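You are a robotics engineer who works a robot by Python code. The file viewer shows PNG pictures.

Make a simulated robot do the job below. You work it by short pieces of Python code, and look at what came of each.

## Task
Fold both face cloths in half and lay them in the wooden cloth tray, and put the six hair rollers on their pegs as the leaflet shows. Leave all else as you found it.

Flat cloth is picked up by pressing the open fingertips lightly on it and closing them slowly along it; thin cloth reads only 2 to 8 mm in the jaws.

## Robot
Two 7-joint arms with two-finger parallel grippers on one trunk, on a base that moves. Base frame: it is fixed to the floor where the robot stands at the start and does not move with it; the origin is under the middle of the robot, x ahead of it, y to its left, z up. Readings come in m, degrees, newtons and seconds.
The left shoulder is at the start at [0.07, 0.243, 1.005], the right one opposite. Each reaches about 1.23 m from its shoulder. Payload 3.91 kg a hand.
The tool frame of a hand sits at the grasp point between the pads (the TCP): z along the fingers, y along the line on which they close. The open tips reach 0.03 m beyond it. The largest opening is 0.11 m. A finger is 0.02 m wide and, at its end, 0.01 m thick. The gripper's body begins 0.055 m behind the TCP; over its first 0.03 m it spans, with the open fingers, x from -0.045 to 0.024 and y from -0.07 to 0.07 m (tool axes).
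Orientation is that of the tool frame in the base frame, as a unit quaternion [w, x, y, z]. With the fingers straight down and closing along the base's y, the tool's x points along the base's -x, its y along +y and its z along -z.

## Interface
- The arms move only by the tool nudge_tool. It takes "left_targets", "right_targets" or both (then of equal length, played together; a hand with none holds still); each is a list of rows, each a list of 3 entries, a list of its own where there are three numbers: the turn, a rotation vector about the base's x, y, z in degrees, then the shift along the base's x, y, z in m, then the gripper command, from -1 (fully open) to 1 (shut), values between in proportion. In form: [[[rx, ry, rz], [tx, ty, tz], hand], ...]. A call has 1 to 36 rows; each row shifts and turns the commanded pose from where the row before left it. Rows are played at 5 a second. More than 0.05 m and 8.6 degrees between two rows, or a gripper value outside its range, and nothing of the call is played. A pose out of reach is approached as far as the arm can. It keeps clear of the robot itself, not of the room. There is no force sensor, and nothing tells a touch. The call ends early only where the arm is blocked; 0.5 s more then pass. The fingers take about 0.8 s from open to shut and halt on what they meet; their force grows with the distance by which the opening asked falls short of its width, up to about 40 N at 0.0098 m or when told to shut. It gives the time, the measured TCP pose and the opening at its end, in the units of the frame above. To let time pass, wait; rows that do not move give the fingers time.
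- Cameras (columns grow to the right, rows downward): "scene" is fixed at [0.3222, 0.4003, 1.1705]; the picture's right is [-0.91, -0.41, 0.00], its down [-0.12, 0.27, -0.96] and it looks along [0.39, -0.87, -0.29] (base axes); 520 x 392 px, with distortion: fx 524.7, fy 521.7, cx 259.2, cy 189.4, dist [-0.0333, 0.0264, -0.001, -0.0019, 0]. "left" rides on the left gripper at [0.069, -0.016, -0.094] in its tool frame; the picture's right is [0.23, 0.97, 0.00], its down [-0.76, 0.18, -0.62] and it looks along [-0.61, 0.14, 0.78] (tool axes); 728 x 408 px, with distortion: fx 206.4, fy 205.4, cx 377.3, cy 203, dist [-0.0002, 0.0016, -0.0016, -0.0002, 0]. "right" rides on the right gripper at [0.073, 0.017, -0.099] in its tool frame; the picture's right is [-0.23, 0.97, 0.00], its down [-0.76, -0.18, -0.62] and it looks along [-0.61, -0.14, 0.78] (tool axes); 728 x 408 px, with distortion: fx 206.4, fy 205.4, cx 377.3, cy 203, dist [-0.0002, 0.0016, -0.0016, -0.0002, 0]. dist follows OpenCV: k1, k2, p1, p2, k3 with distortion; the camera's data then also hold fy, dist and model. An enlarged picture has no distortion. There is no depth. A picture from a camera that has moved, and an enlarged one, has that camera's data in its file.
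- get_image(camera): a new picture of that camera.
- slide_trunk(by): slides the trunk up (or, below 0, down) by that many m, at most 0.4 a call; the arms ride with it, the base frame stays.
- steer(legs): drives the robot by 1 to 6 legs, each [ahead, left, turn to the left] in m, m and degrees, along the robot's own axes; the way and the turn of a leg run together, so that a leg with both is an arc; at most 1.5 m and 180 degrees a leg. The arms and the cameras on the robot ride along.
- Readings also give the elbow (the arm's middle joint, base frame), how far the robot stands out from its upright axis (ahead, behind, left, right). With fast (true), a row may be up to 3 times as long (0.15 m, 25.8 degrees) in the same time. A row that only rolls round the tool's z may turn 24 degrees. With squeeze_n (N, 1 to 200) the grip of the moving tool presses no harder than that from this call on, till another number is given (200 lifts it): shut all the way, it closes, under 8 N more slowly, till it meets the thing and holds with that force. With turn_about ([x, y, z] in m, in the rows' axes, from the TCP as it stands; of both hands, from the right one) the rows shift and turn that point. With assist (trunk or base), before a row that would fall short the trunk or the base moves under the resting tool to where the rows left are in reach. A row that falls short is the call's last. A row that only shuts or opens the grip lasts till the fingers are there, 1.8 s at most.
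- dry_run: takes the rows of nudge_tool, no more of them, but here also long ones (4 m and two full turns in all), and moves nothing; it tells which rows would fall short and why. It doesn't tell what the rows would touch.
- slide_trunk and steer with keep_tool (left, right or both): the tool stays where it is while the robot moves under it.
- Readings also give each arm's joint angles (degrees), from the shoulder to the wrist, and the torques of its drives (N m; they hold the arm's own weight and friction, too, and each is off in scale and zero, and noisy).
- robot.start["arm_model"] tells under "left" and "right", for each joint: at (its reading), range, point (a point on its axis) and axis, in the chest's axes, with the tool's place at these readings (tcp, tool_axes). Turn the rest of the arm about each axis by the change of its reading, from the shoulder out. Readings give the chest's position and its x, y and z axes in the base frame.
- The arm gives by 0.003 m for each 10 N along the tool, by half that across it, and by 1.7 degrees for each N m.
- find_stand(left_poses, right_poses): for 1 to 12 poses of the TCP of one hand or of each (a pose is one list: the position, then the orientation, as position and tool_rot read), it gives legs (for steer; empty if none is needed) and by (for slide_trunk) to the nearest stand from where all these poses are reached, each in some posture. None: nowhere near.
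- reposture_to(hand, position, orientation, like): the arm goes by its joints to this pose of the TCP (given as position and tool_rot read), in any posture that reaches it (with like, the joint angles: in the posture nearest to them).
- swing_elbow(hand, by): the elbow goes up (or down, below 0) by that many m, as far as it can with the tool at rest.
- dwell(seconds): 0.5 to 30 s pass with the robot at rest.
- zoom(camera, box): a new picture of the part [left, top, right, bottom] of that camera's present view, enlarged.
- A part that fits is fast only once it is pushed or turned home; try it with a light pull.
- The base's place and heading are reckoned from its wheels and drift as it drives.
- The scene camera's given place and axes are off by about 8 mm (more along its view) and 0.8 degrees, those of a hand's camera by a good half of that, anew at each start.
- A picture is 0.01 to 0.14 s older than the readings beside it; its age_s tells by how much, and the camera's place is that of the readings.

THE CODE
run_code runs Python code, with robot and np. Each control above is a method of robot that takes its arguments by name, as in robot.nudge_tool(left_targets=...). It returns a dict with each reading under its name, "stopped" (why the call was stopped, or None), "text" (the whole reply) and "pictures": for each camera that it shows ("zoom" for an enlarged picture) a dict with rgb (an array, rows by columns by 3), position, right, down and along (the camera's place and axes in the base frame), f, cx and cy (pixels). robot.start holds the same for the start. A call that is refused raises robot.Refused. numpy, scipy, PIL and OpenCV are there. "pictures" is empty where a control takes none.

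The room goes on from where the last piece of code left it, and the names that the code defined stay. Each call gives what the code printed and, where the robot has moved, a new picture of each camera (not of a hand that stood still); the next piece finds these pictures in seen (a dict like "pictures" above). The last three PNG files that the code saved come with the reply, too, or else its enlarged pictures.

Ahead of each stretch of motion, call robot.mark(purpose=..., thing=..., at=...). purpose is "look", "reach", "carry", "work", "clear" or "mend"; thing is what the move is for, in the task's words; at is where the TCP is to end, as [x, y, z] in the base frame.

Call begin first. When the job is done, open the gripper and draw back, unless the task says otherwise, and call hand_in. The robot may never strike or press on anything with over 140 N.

Request:
begin()

```text
The code runs in /workdir/runs/start0.
clock: 0.0
left_position: [0.8065, -0.0547, 0.9291]
left_tool_rot: [0.0, 0.001, 1.0, 0.001]
left_opening: 0.1099
left_joint angles: [78.5, 15.3, -60.4, 89.2, 76.8, -115.6, 67.8]
left_joint torques: [54.67, -1.44, 18.97, 4.65, 0.0, 0.2, 0.53]
left_elbow: [0.5928, 0.3546, 0.9169]
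right_position: [0.1996, -0.6288, 1.0173]
right_tool_rot: [-0.001, 0.001, 1.0, 0.001]
right_opening: 0.1099
right_joint angles: [108.2, 3.7, 66.8, 137.0, 62.1, 91.2, 35.3]
right_joint torques: [32.48, -4.61, -13.39, -7.49, -0.09, 0.01, 0.15]
right_elbow: [0.5794, -0.3097, 1.1865]
trunk travel left (down, up): [-0.45, 0.49]
robot x, y, heading: [-0.0007, -0.0012, -0.1]
stands out: [0.867, 0.27, 0.445, 0.699]
chest position: [0.0101, -0.0013, 1.0052]
chest axes: [[1.0, 0.0, -0.0097], [0.0, 1.0, 0.0019], [0.0097, -0.0019, 1.0]]
at 0 s; pictures: scene, right, left
```

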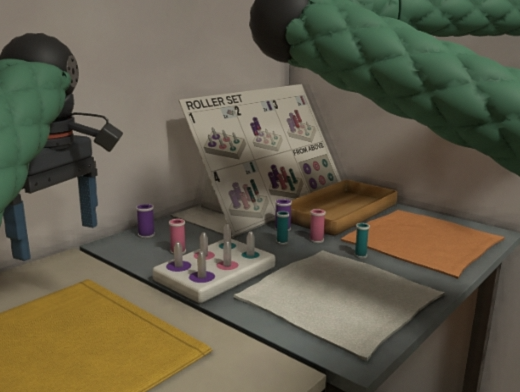

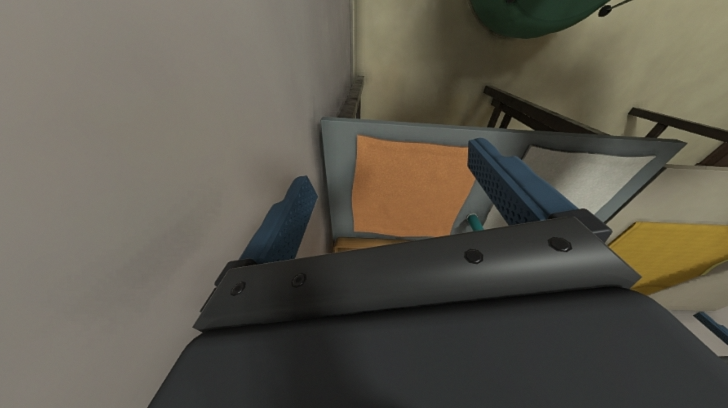

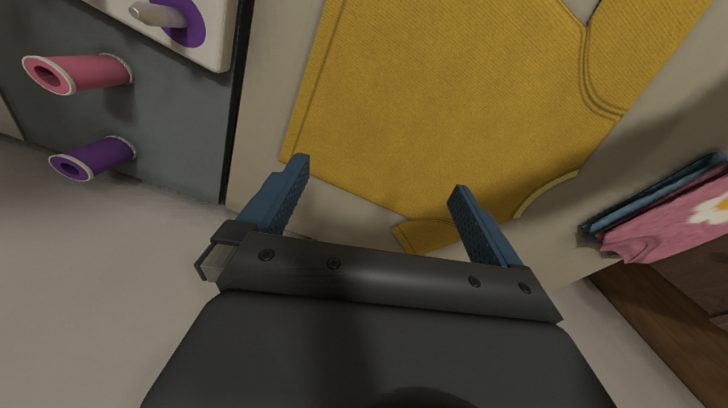

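```python
import numpy as np, cv2, json
from PIL import Image
print(robot.start.keys())
for k,v in robot.start.items():
    if k not in ('pictures','text'): print(k, v)
for c,p in robot.start['pictures'].items():
    print(c,{k:(v if k!='rgb' else v.shape) for k,v in p.items()})
z=robot.zoom(camera='scene', box=[170,75,350,235])
print(z['text'])
p=z['pictures']['zoom']; print({k:(v if k!='rgb' else v.shape) for k,v in p.items()})
Image.fromarray(p['rgb']).save('leaf.png')
```

```text
dict_keys(['stopped', 'text', 'clock', 'left_position', 'left_tool_rot', 'left_opening', 'left_joint angles', 'left_joint torques', 'left_elbow', 'right_position', 'right_tool_rot', 'right_opening', 'right_joint angles', 'right_joint torques', 'right_elbow', 'trunk travel left (down, up)', 'robot x, y, heading', 'stands out', 'chest position', 'chest axes', 'pictures', 'arm_model'])
stopped None
clock 0.0
left_position [0.8065, -0.0547, 0.9291]
left_tool_rot [0.0, 0.001, 1.0, 0.001]
left_opening 0.1099
left_joint angles [78.5, 15.3, -60.4, 89.2, 76.8, -115.6, 67.8]
left_joint torques [54.67, -1.44, 18.97, 4.65, 0.0, 0.2, 0.53]
left_elbow [0.5928, 0.3546, 0.9169]
right_position [0.1996, -0.6288, 1.0173]
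right_tool_rot [-0.001, 0.001, 1.0, 0.001]
right_opening 0.1099
right_joint angles [108.2, 3.7, 66.8, 137.0, 62.1, 91.2, 35.3]
right_joint torques [32.48, -4.61, -13.39, -7.49, -0.09, 0.01, 0.15]
right_elbow [0.5794, -0.3097, 1.1865]
trunk travel left (down, up) [-0.45, 0.49]
robot x, y, heading [-0.0007, -0.0012, -0.1]
stands out [0.867, 0.27, 0.445, 0.699]
chest position [0.0101, -0.0013, 1.0052]
chest axes [[1.0, 0.0, -0.0097], [0.0, 1.0, 0.0019], [0.0097, -0.0019, 1.0]]
arm_model {'left': {'at': [78.52, 15.34, -60.44, 89.22, 76.8, -115.56, 67.84], 'range': [[-66.0, 170.0], [-23.0, 147.0], [-147.0, 147.0], [2.0, 144.0], [-164.0, 164.0], [-115.0, 115.0], [-172.0, 172.0]], 'point': [[0.0602, 0.1578, 0.001], [0.0602, 0.2444, 0.0009], [0.2138, 0.2873, -0.0289], [0.5842, 0.3562, -0.0818], [0.6722, 0.2331, -0.0185], [0.785, -0.0501, 0.1308], [0.786, -0.0502, 0.0758]], 'axis': [[0.0, -1.0, 0.0019], [0.1894, 0.0019, 0.9819], [-0.9469, -0.2641, 0.1832], [-0.0366, -0.4775, -0.8779], [-0.3321, 0.8344, -0.4399], [-0.926, -0.3772, -0.0163], [-0.0187, 0.0026, 0.9998]], 'slides': [False, False, False, False, False, False, False], 'tcp': [0.7885, -0.0506, -0.0591], 'tool_axes': [[-0.9998, 0.0, -0.0187], [0.0, 1.0, -0.0026], [0.0187, -0.0026, -0.9998]]}, 'right': {'at': [108.18, 3.72, 66.83, 137.03, 62.15, 91.21, 35.31], 'range': [[-66.0, 170.0], [-23.0, 147.0], [-147.0, 147.0], [2.0, 144.0], [-164.0, 164.0], [-115.0, 115.0], [-172.0, 172.0]], 'point': [[0.0602, -0.1539, 0.0016], [0.0602, -0.2406, 0.0018], [0.2135, -0.251, 0.0538], [0.5645, -0.3094, 0.1884], [0.4531, -0.4282, 0.2073], [0.176, -0.6243, 0.2099], [0.177, -0.6245, 0.1549]], 'axis': [[0.0, -1.0, 0.0019], [0.3212, -0.0018, -0.947], [0.945, -0.0643, 0.3206], [0.2711, -0.3944, -0.8781], [-0.8161, -0.5779, 0.0076], [0.5779, -0.816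, 0.0128], [0.0184, -0.0027, -0.9998]], 'slides': [False, False, False, False, False, False, False], 'tcp': [0.1795, -0.6249, 0.02], 'tool_axes': [[-0.9998, -0.0001, -0.0184], [-0.0001, 1.0, -0.0027], [0.0184, -0.0027, -0.9998]]}}
scene {'position': array([0.3222, 0.4003, 1.1705]), 'right': array([-0.9131, -0.4076,  0.    ]), 'down': array([-0.1199,  0.2687, -0.9557]), 'along': array([ 0.3896, -0.8727, -0.2942]), 'f': 524.7, 'cx': 259.2, 'cy': 189.4, 'fy': 521.7, 'dist': array([-0.0333,  0.0264, -0.001 , -0.0019,  0.    ]), 'model': 'radial', 'age_s': 0.017, 'rgb': (392, 520, 3)}
right {'position': array([ 0.1269, -0.6136,  1.1167]), 'right': array([2.276e-01, 9.738e-01, 5.000e-04]), 'down': array([ 0.763 , -0.1786,  0.6212]), 'along': array([ 0.605 , -0.141 , -0.7837]), 'f': 206.4, 'cx': 377.3, 'cy': 203.0, 'fy': 205.4, 'dist': array([-0.0002,  0.0016, -0.0016, -0.0002,  0.    ]), 'model': 'radial', 'age_s': 0.043, 'rgb': (408, 728, 3)}
left {'position': array([ 0.738 , -0.07  ,  1.0222]), 'right': array([-0.2269,  0.9739,  0.0018]), 'down': array([0.7627, 0.1765, 0.6222]), 'along': array([ 0.6057,  0.1426, -0.7829]), 'f': 206.4, 'cx': 377.3, 'cy': 203.0, 'fy': 205.4, 'dist': array([-0.0002,  0.0016, -0.0016, -0.0002,  0.    ]), 'model': 'radial', 'age_s': 0.039, 'rgb': (408, 728, 3)}
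2.43 times; it has an f, cx and cy of its own
{'position': array([0.3222, 0.4003, 1.1705]), 'right': array([-0.9131, -0.4076,  0.    ]), 'down': array([-0.1199,  0.2687, -0.9557]), 'along': array([ 0.3896, -0.8727, -0.2942]), 'f': 1273.7, 'cx': 257.7, 'cy': 279.9, 'age_s': 0.017, 'rgb': (392, 520, 3)}
at 0 s; pictures: leaf.png
```

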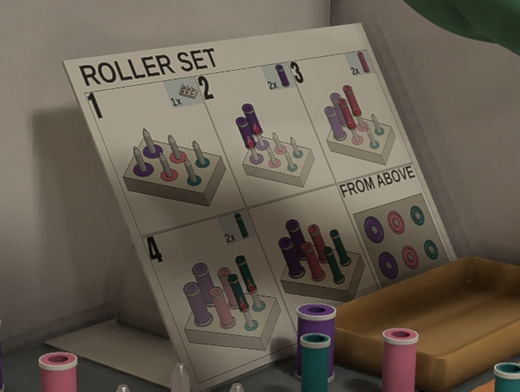

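```python
def Z(cam,box,name,scale=2):
    z=robot.zoom(camera=cam, box=box)
    p=z['pictures']['zoom']
    im=Image.fromarray(p['rgb']); im=im.resize((im.width*scale,im.height*scale),Image.LANCZOS); im.save(name)
    return p
za=Z('scene',[185,92,272,160],'a.png')
zb=Z('scene',[248,85,335,150],'b.png')
zc=Z('scene',[215,140,345,235],'c.png')
```

```text
at 0 s; pictures: a.png, b.png, c.png
```

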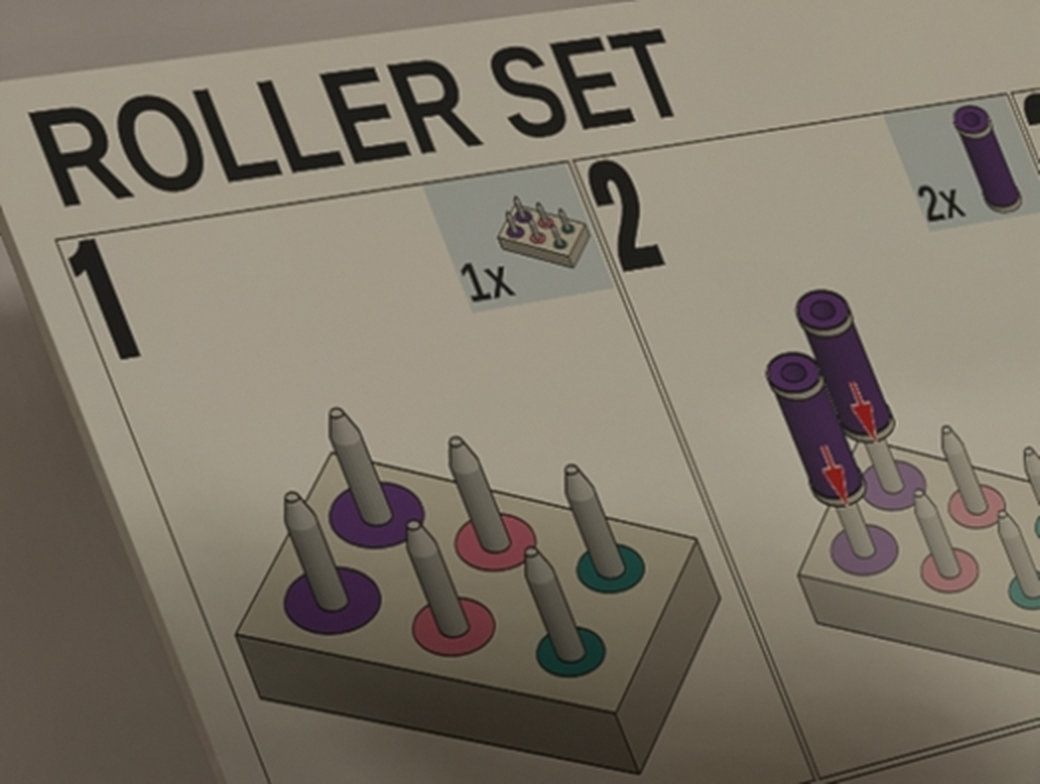

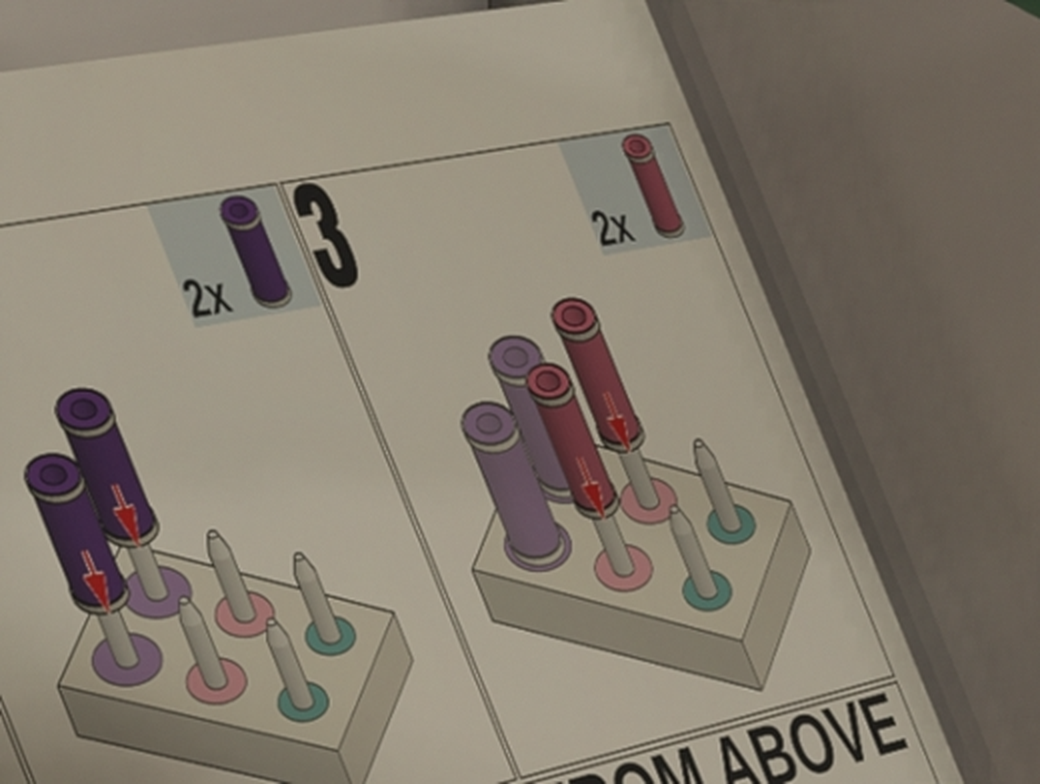

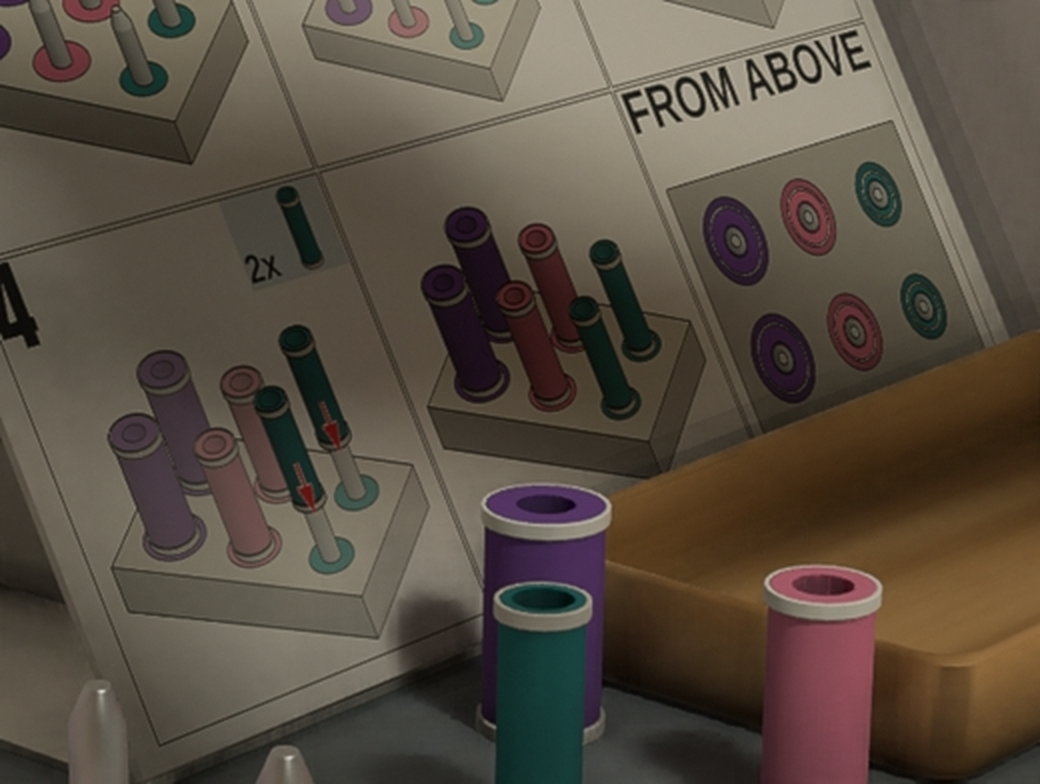

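```python
zd=Z('scene',[125,190,285,310],'a.png')
ze=Z('scene',[260,165,410,277],'b.png')
zf=Z('scene',[220,170,520,392],'c.png')
```

```text
at 0 s; pictures: a.png, b.png, c.png
```

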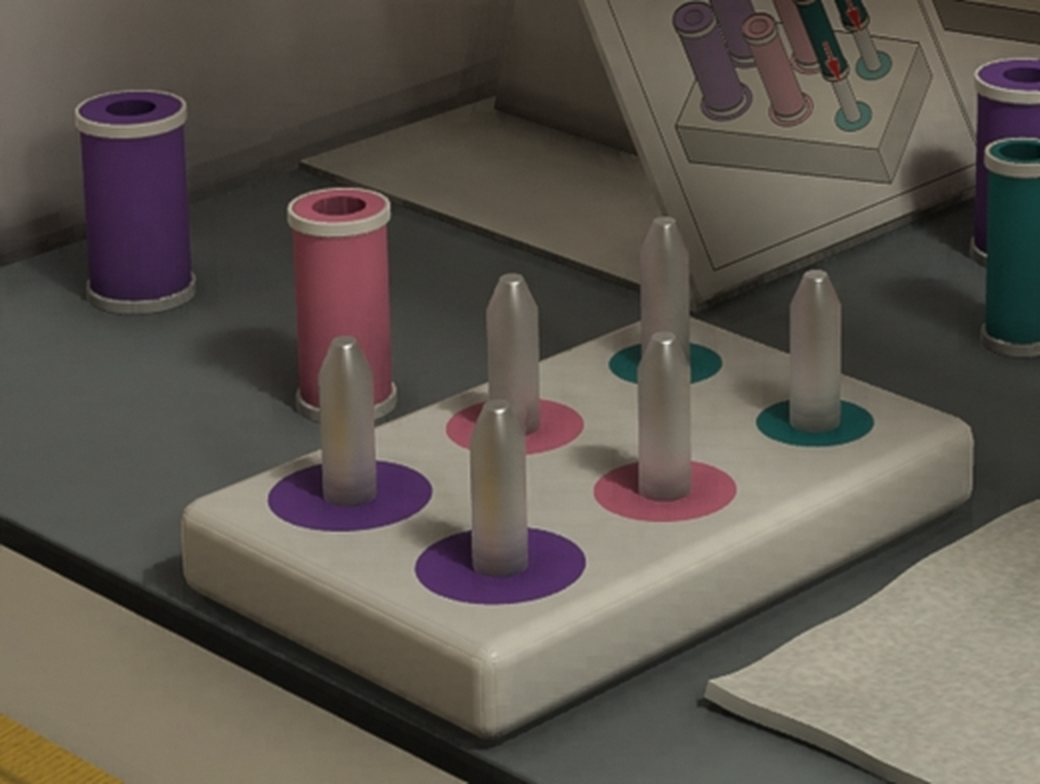

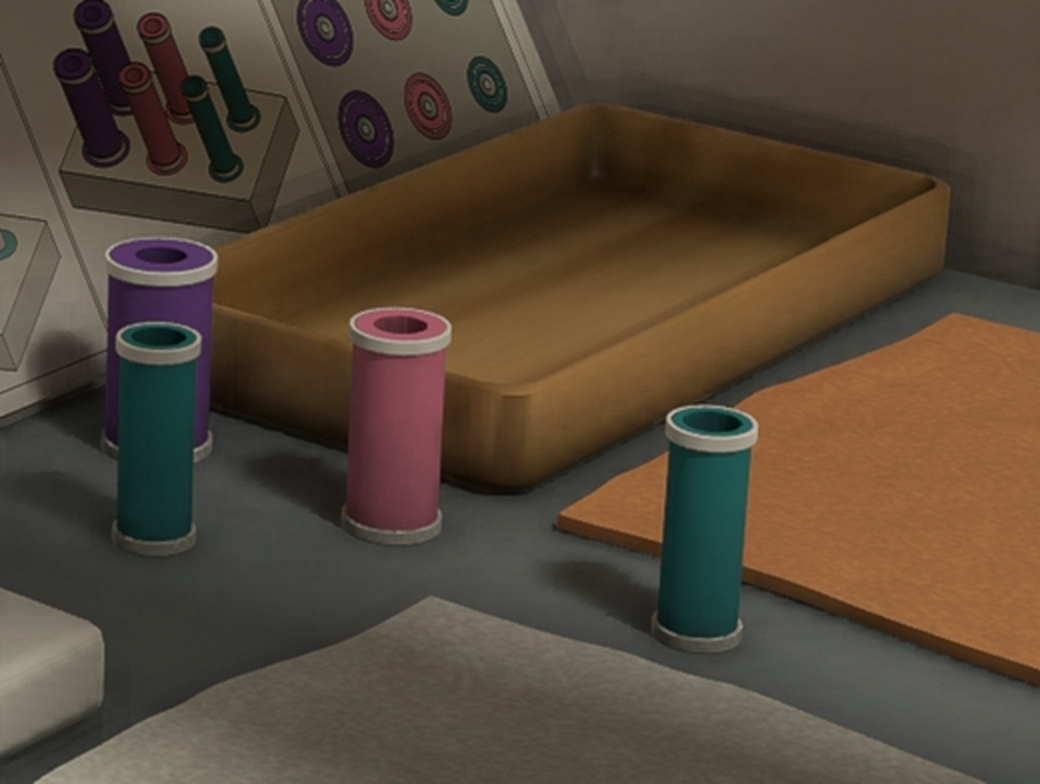

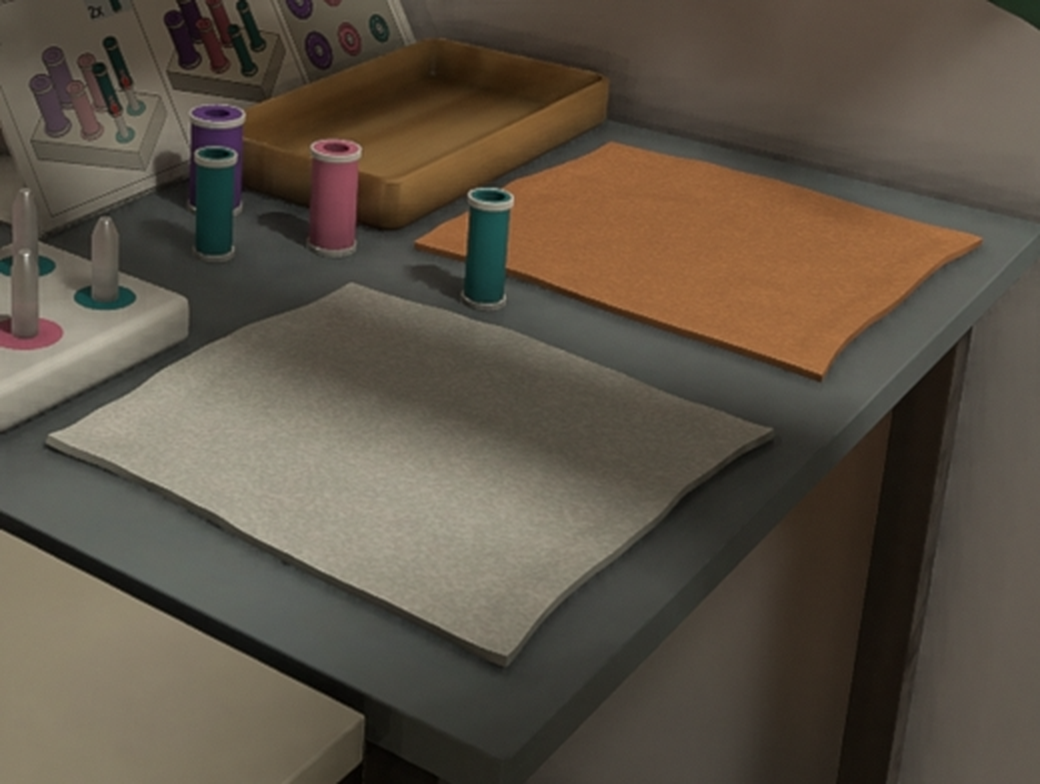

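```python
zg=Z('right',[310,90,510,260],'a.png')
zh=Z('right',[460,100,728,300],'b.png')
zi=Z('left',[0,0,300,220],'c.png')
for p in (zg,zh,zi): print({k:(v if k!='rgb' else v.shape) for k,v in p.items()})
```

```text
{'position': array([ 0.1269, -0.6136,  1.1167]), 'right': array([2.276e-01, 9.738e-01, 5.000e-04]), 'down': array([ 0.763 , -0.1786,  0.6212]), 'along': array([ 0.605 , -0.141 , -0.7837]), 'f': 494.0, 'cx': 285.5, 'cy': 271.0, 'age_s': 0.043, 'rgb': (409, 728, 3)}
{'position': array([ 0.1269, -0.6136,  1.1167]), 'right': array([2.276e-01, 9.738e-01, 5.000e-04]), 'down': array([ 0.763 , -0.1786,  0.6212]), 'along': array([ 0.605 , -0.141 , -0.7837]), 'f': 419.7, 'cx': -28.1, 'cy': 209.7, 'age_s': 0.043, 'rgb': (409, 728, 3)}
{'position': array([ 0.738 , -0.07  ,  1.0222]), 'right': array([-0.2269,  0.9739,  0.0018]), 'down': array([0.7627, 0.1765, 0.6222]), 'along': array([ 0.6057,  0.1426, -0.7829]), 'f': 382.6, 'cx': 689.1, 'cy': 375.5, 'age_s': 0.039, 'rgb': (409, 728, 3)}
at 0 s; pictures: a.png, b.png, c.png
```

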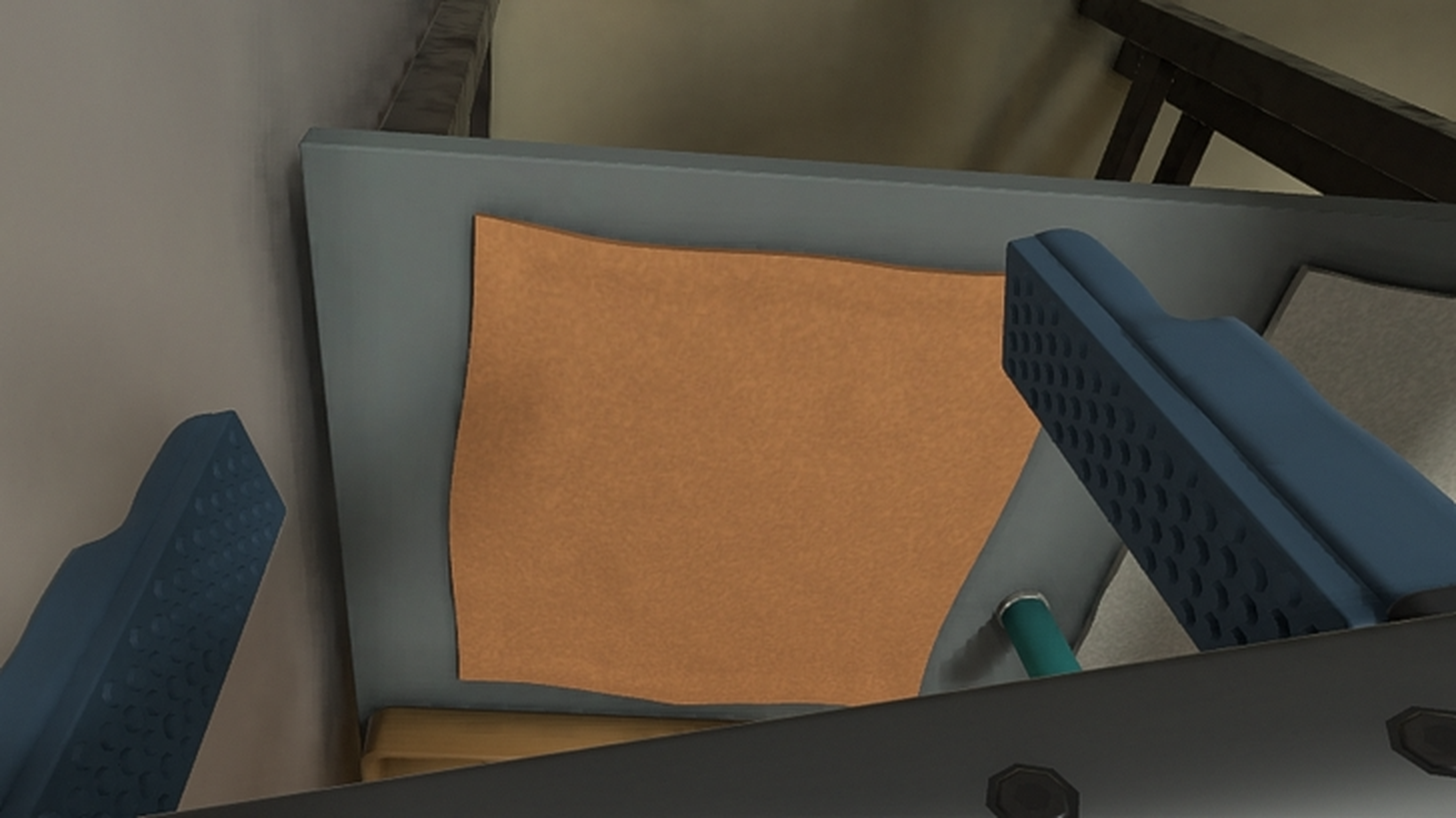

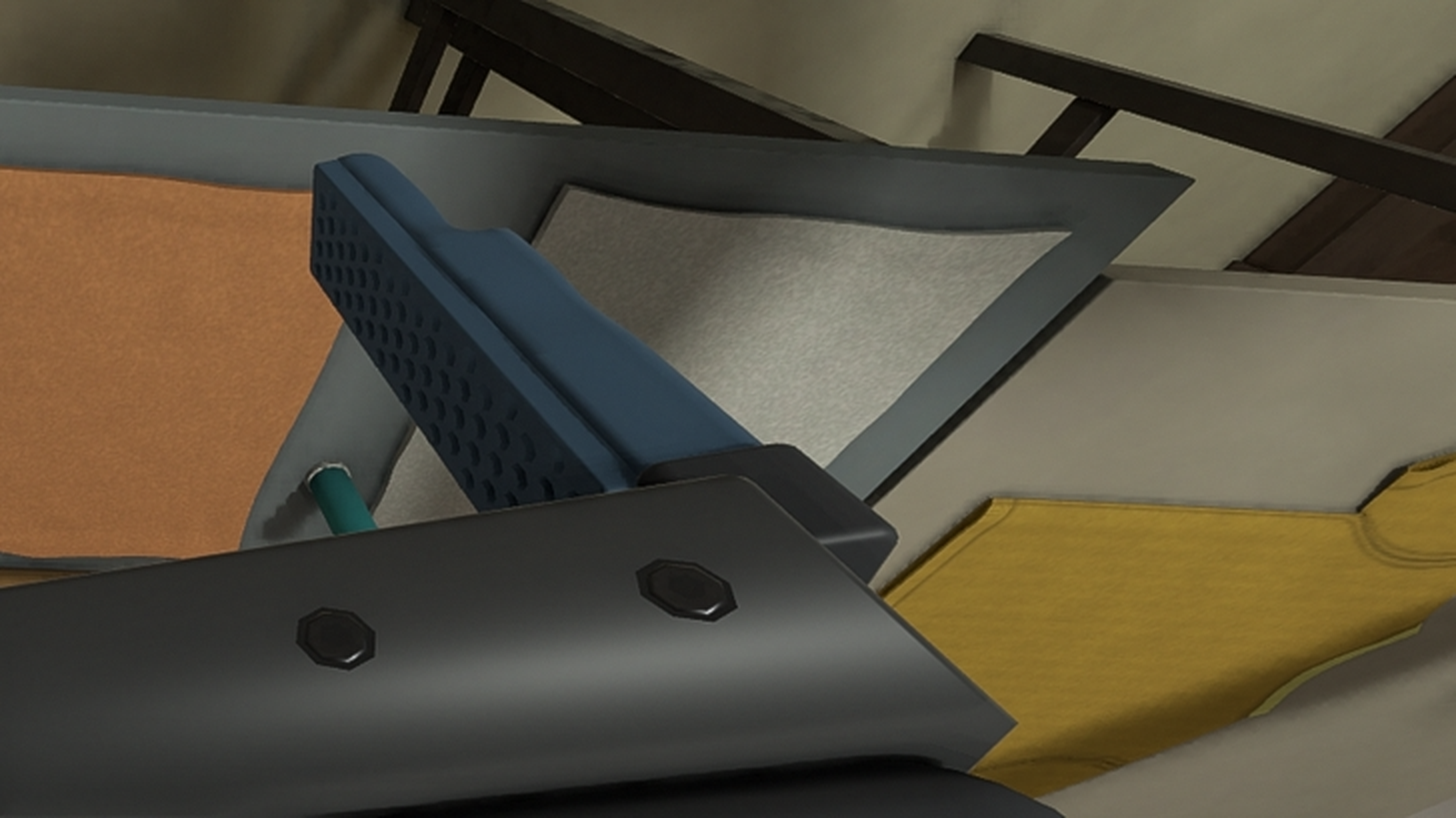

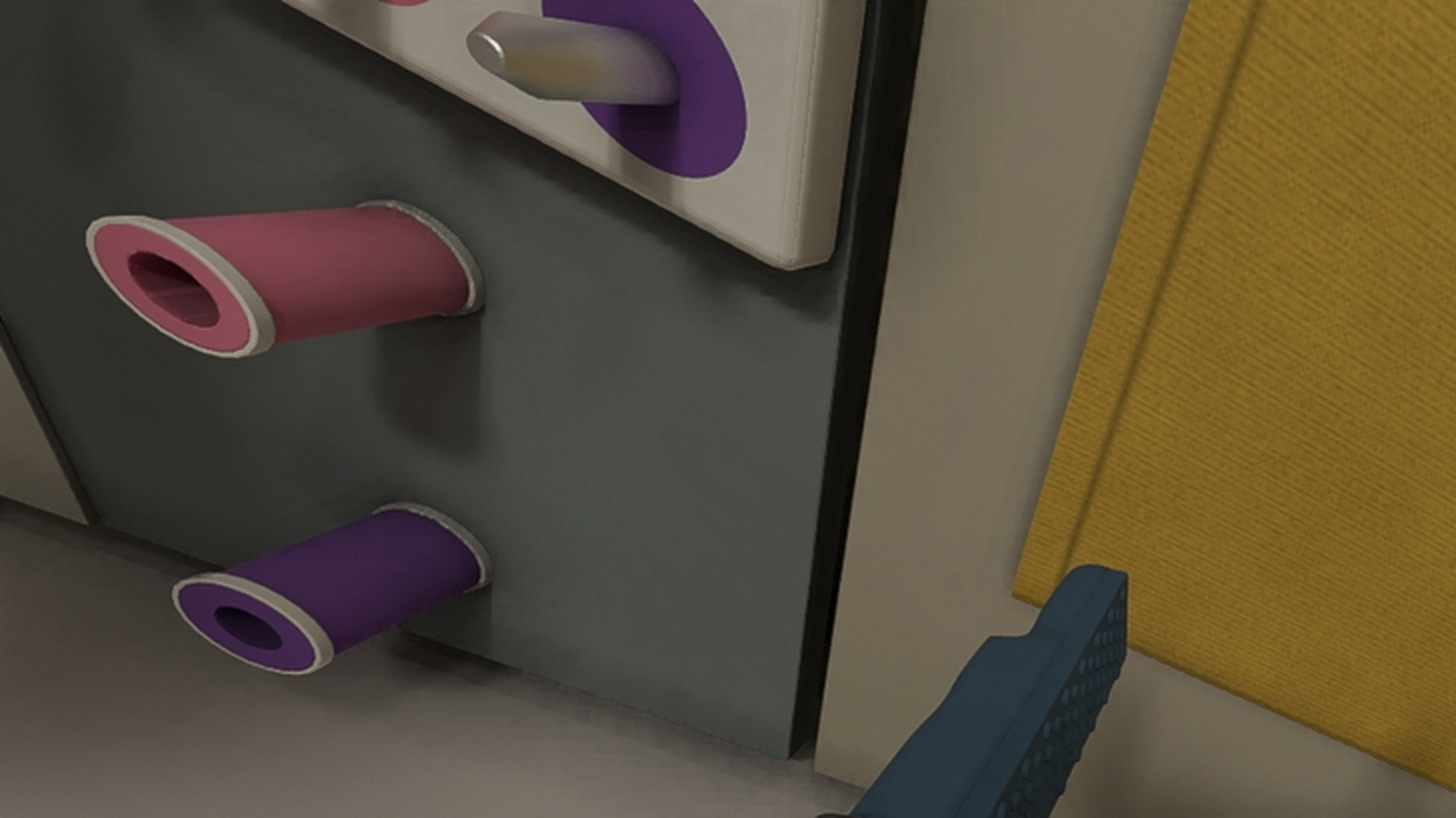

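```python
def ray(p,u,v,s=1):
    # u,v pixel coords in an image upscaled by s
    u=(u+0.5)/s-0.5; v=(v+0.5)/s-0.5
    fx=p['f']; fy=p.get('fy',fx)
    x=(u-p['cx'])/fx; y=(v-p['cy'])/fy
    if 'dist' in p:
        K=np.array([[fx,0,p['cx']],[0,fy,p['cy']],[0,0,1.]])
        x,y=cv2.undistortPoints(np.array([[[u,v]]],float),K,np.array(p['dist'],float))[0,0]
    d=np.array(p['along'])+x*np.array(p['right'])+y*np.array(p['down'])
    return np.array(p['position'],float), d/np.linalg.norm(d)
def onz(p,u,v,z,s=1):
    o,d=ray(p,u,v,s); return o+d*(z-o[2])/d[2]
def tri(*rs):
    A=np.zeros((3,3));b=np.zeros(3)
    for o,d in rs:
        M=np.eye(3)-np.outer(d,d);A+=M;b+=M@o
    X=np.linalg.solve(A,b)
    return X,[float(np.linalg.norm(np.cross(X-o,d))) for o,d in rs]
def proj(p,X,s=1):
    X=np.array(X,float)-np.array(p['position'])
    c=np.array([X@np.array(p['right']),X@np.array(p['down']),X@np.array(p['along'])])
    x,y=c[0]/c[2],c[1]/c[2]
    if 'dist' in p:
        k1,k2,p1,p2,k3=p['dist'];r2=x*x+y*y;f=1+k1*r2+k2*r2*r2+k3*r2**3
        x,y=x*f+2*p1*x*y+p2*(r2+2*x*x), y*f+p1*(r2+2*y*y)+2*p2*x*y
    u=p['f']*x+p['cx'];v=p.get('fy',p['f'])*y+p['cy']
    return np.array([(u+.5)*s-.5,(v+.5)*s-.5])
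np.set_printoptions(precision=4,suppress=True)
print('purple top',tri(ray(zd,131,106,2),ray(zi,249,627,2)))
print('pink top',tri(ray(zd,339,205,2),ray(zi,173,289,2)))
print('peg tip',tri(ray(zd,344,340,2),ray(zi,486,50,2)))
print('orange corner near-right',tri(ray(zf,981,238,2),ray(zg,476,215,2)))
print('orange corner far-right',tri(ray(zf,611,142,2),ray(zg,460,680,2)))
print('white c near right',tri(ray(zf,773,430,2),ray(zh,568,186,2)))
print('white c near left',tri(ray(zf,506,657,2),ray(zh,1071,233,2)))
print('table c',tri(ray(zf,497,765,2),ray(zh,1192,181,2)))
s0=robot.start['pictures']['scene']
print('table c far left',tri(ray(s0,80,247),ray(zi,790,757,2)))
```

```text
purple top (array([ 0.8865, -0.3301,  0.857 ]), [0.011252159132617024, 0.011252159132617264])
pink top (array([ 0.8137, -0.3233,  0.8382]), [0.011980678511995852, 0.011980678511995982])
peg tip (array([ 0.7541, -0.2326,  0.8452]), [0.011304381005903925, 0.011304381005903846])
orange corner near-right (array([ 0.2567, -0.6786,  0.7682]), [0.013068642546224661, 0.013068642546224555])
orange corner far-right (array([ 0.4857, -0.7566,  0.7668]), [0.010711227757344377, 0.010711227757344389])
white c near right (array([ 0.3447, -0.3832,  0.7702]), [0.012639722756209813, 0.012639722756209813])
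white c near left (array([ 0.4169, -0.1596,  0.7738]), [0.011535802807787867, 0.011535802807787996])
table c (array([ 0.4075, -0.1113,  0.7653]), [0.012184386134408177, 0.012184386134408184])
table c far left (array([ 0.9505, -0.2373,  0.8079]), [0.0030822705134348712, 0.0030822705134345915])
at 0 s; pictures: none, as the robot has not moved
```

```python
from scipy.spatial.transform import Rotation as Rot
def Rq(q): return Rot.from_quat([q[1],q[2],q[3],q[0]]).as_matrix()
st=robot.start
def tips(r,h):
    R=Rq(r[h+'_tool_rot']);P=np.array(r[h+'_position']);w=r[h+'_opening']/2
    return {(sx,sy):P+R@np.array([sx*0.01,sy*w,0.03]) for sx in(-1,1) for sy in(-1,1)}
def draw(p,pts,name,s=2,r=4):
    im=Image.fromarray(p['rgb']); im=np.array(im.resize((im.width*s,im.height*s),Image.LANCZOS)).copy()
    for k,X in (pts.items() if isinstance(pts,dict) else enumerate(pts)):
        u,v=proj(p,X,s)
        if abs(u)<1e4 and abs(v)<1e4:
            cv2.circle(im,(int(round(u)),int(round(v))),r,(255,0,0),1,cv2.LINE_AA); cv2.putText(im,str(k),(int(u)+5,int(v)-5),0,0.45,(255,255,0),1,cv2.LINE_AA)
    Image.fromarray(im).save(name)
zj=Z('scene',[0,160,130,270],'a.png'); draw(zj,tips(st,'left'),'a.png')
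zk=Z('left',[240,120,520,260],'b.png'); draw(zk,tips(st,'left'),'b.png')
zl=Z('right',[260,110,540,250],'c.png'); draw(zl,tips(st,'right'),'c.png')
for p,h in ((zj,'left'),(zk,'left'),(zl,'right')):
    print({k:proj(p,X,2).round(1) for k,X in tips(st,h).items()})
```

```text
{(-1, -1): array([638.6, 534.2]), (-1, 1): array([177.8, 758.5]), (1, -1): array([719.7, 550.3]), (1, 1): array([265.8, 780. ])}
{(-1, -1): array([275. , 290.8]), (-1, 1): array([1065.1,  446.9]), (1, -1): array([271.8, 143.4]), (1, 1): array([1129.7,  329.1])}
{(-1, -1): array([280.7, 494.8]), (-1, 1): array([1033.6,  349.1]), (1, -1): array([221.4, 382.5]), (1, 1): array([1035.8,  210.5])}
at 0 s; pictures: a.png, b.png, c.png
```

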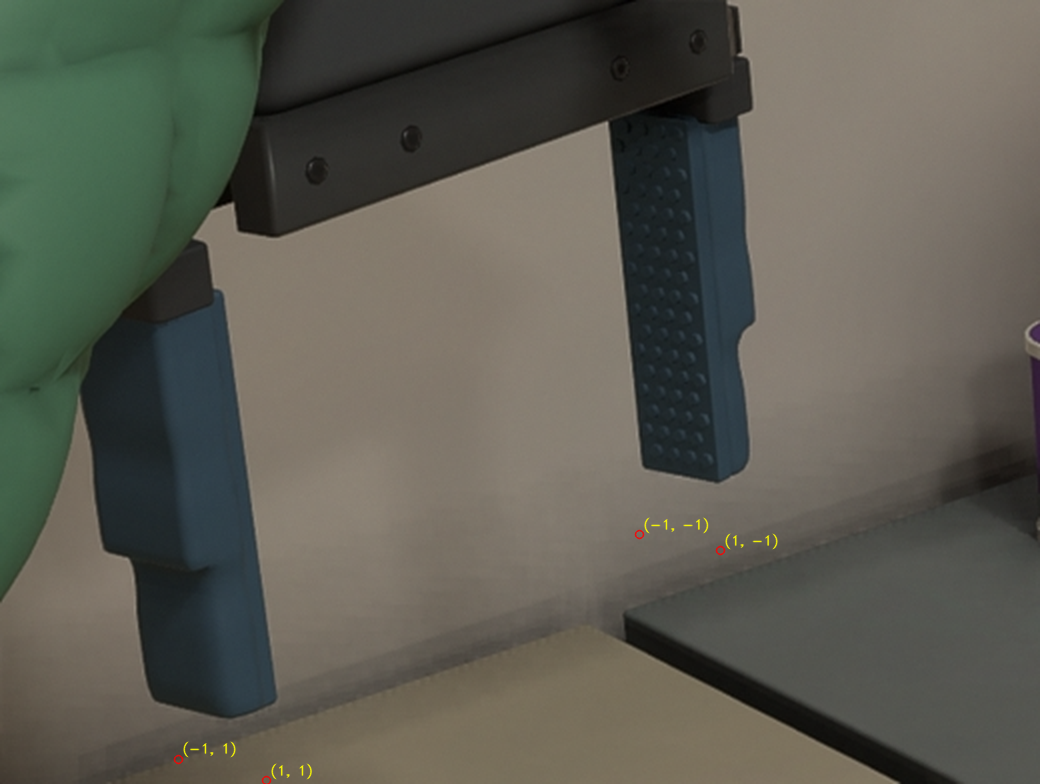

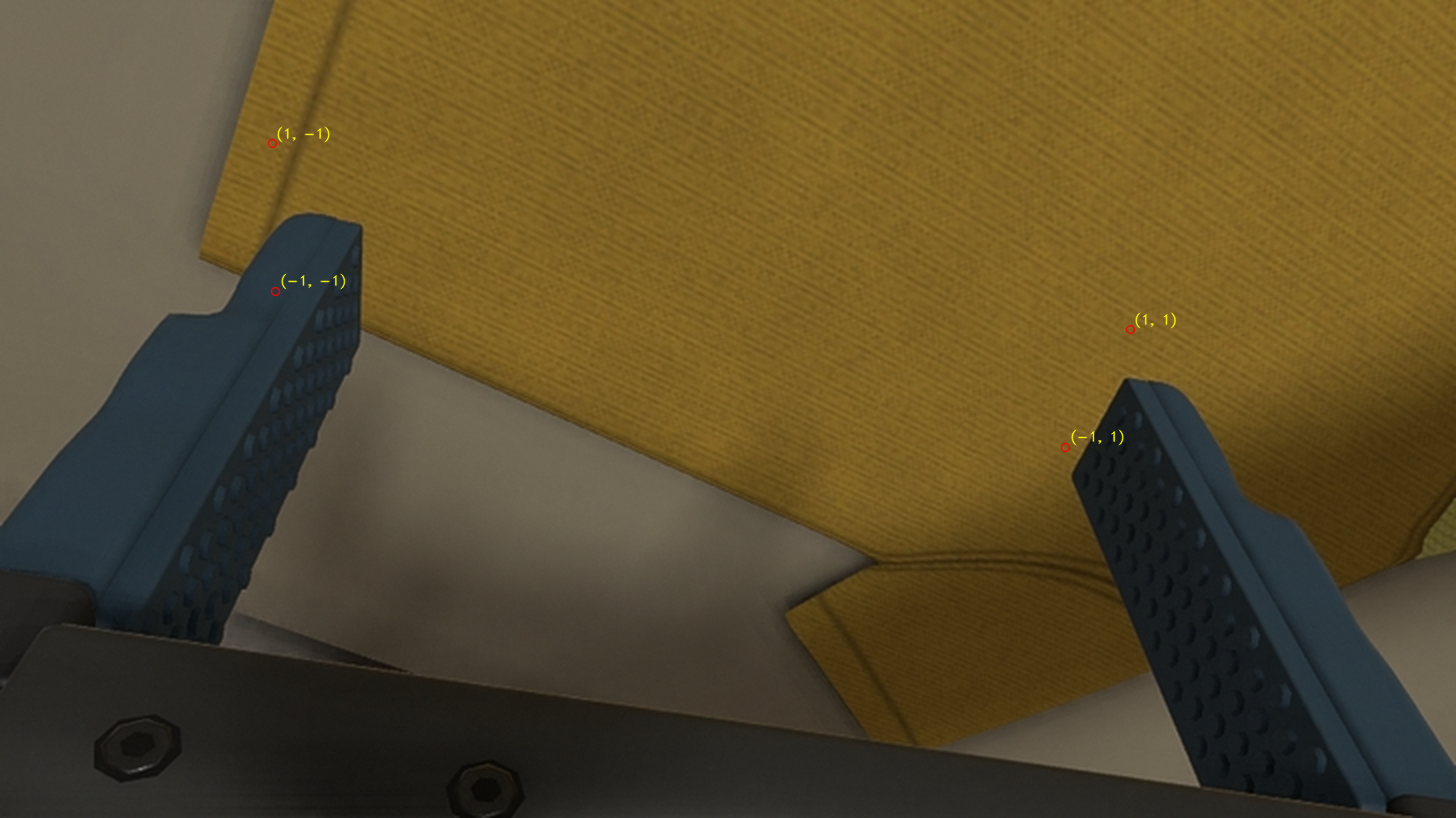

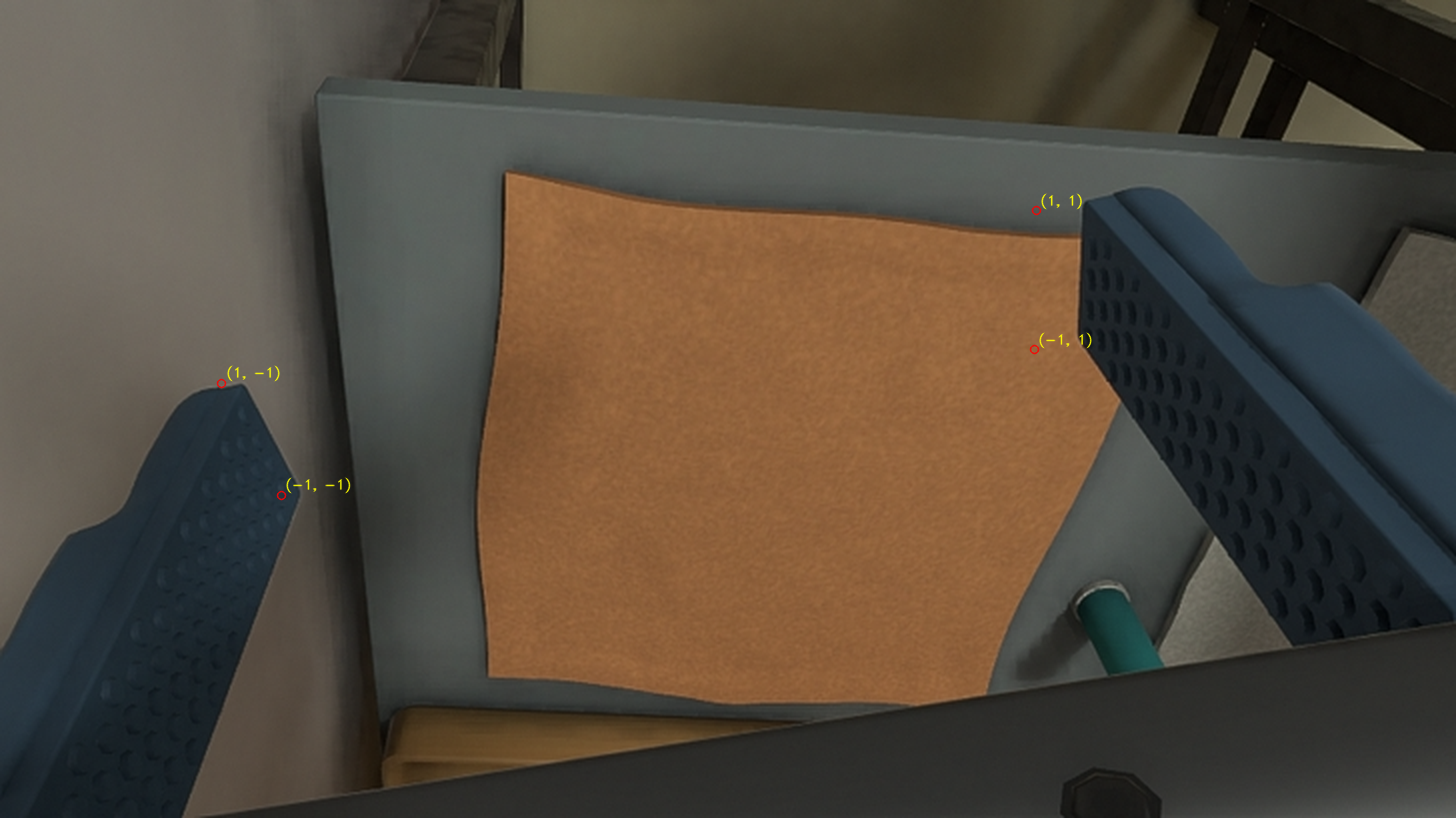

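```python
zm=Z('left',[180,130,580,350],'a.png')
zn=Z('right',[180,120,650,350],'b.png')
zo=Z('scene',[0,30,200,270],'c.png')
```

```text
at 0 s; pictures: a.png, b.png, c.png
```

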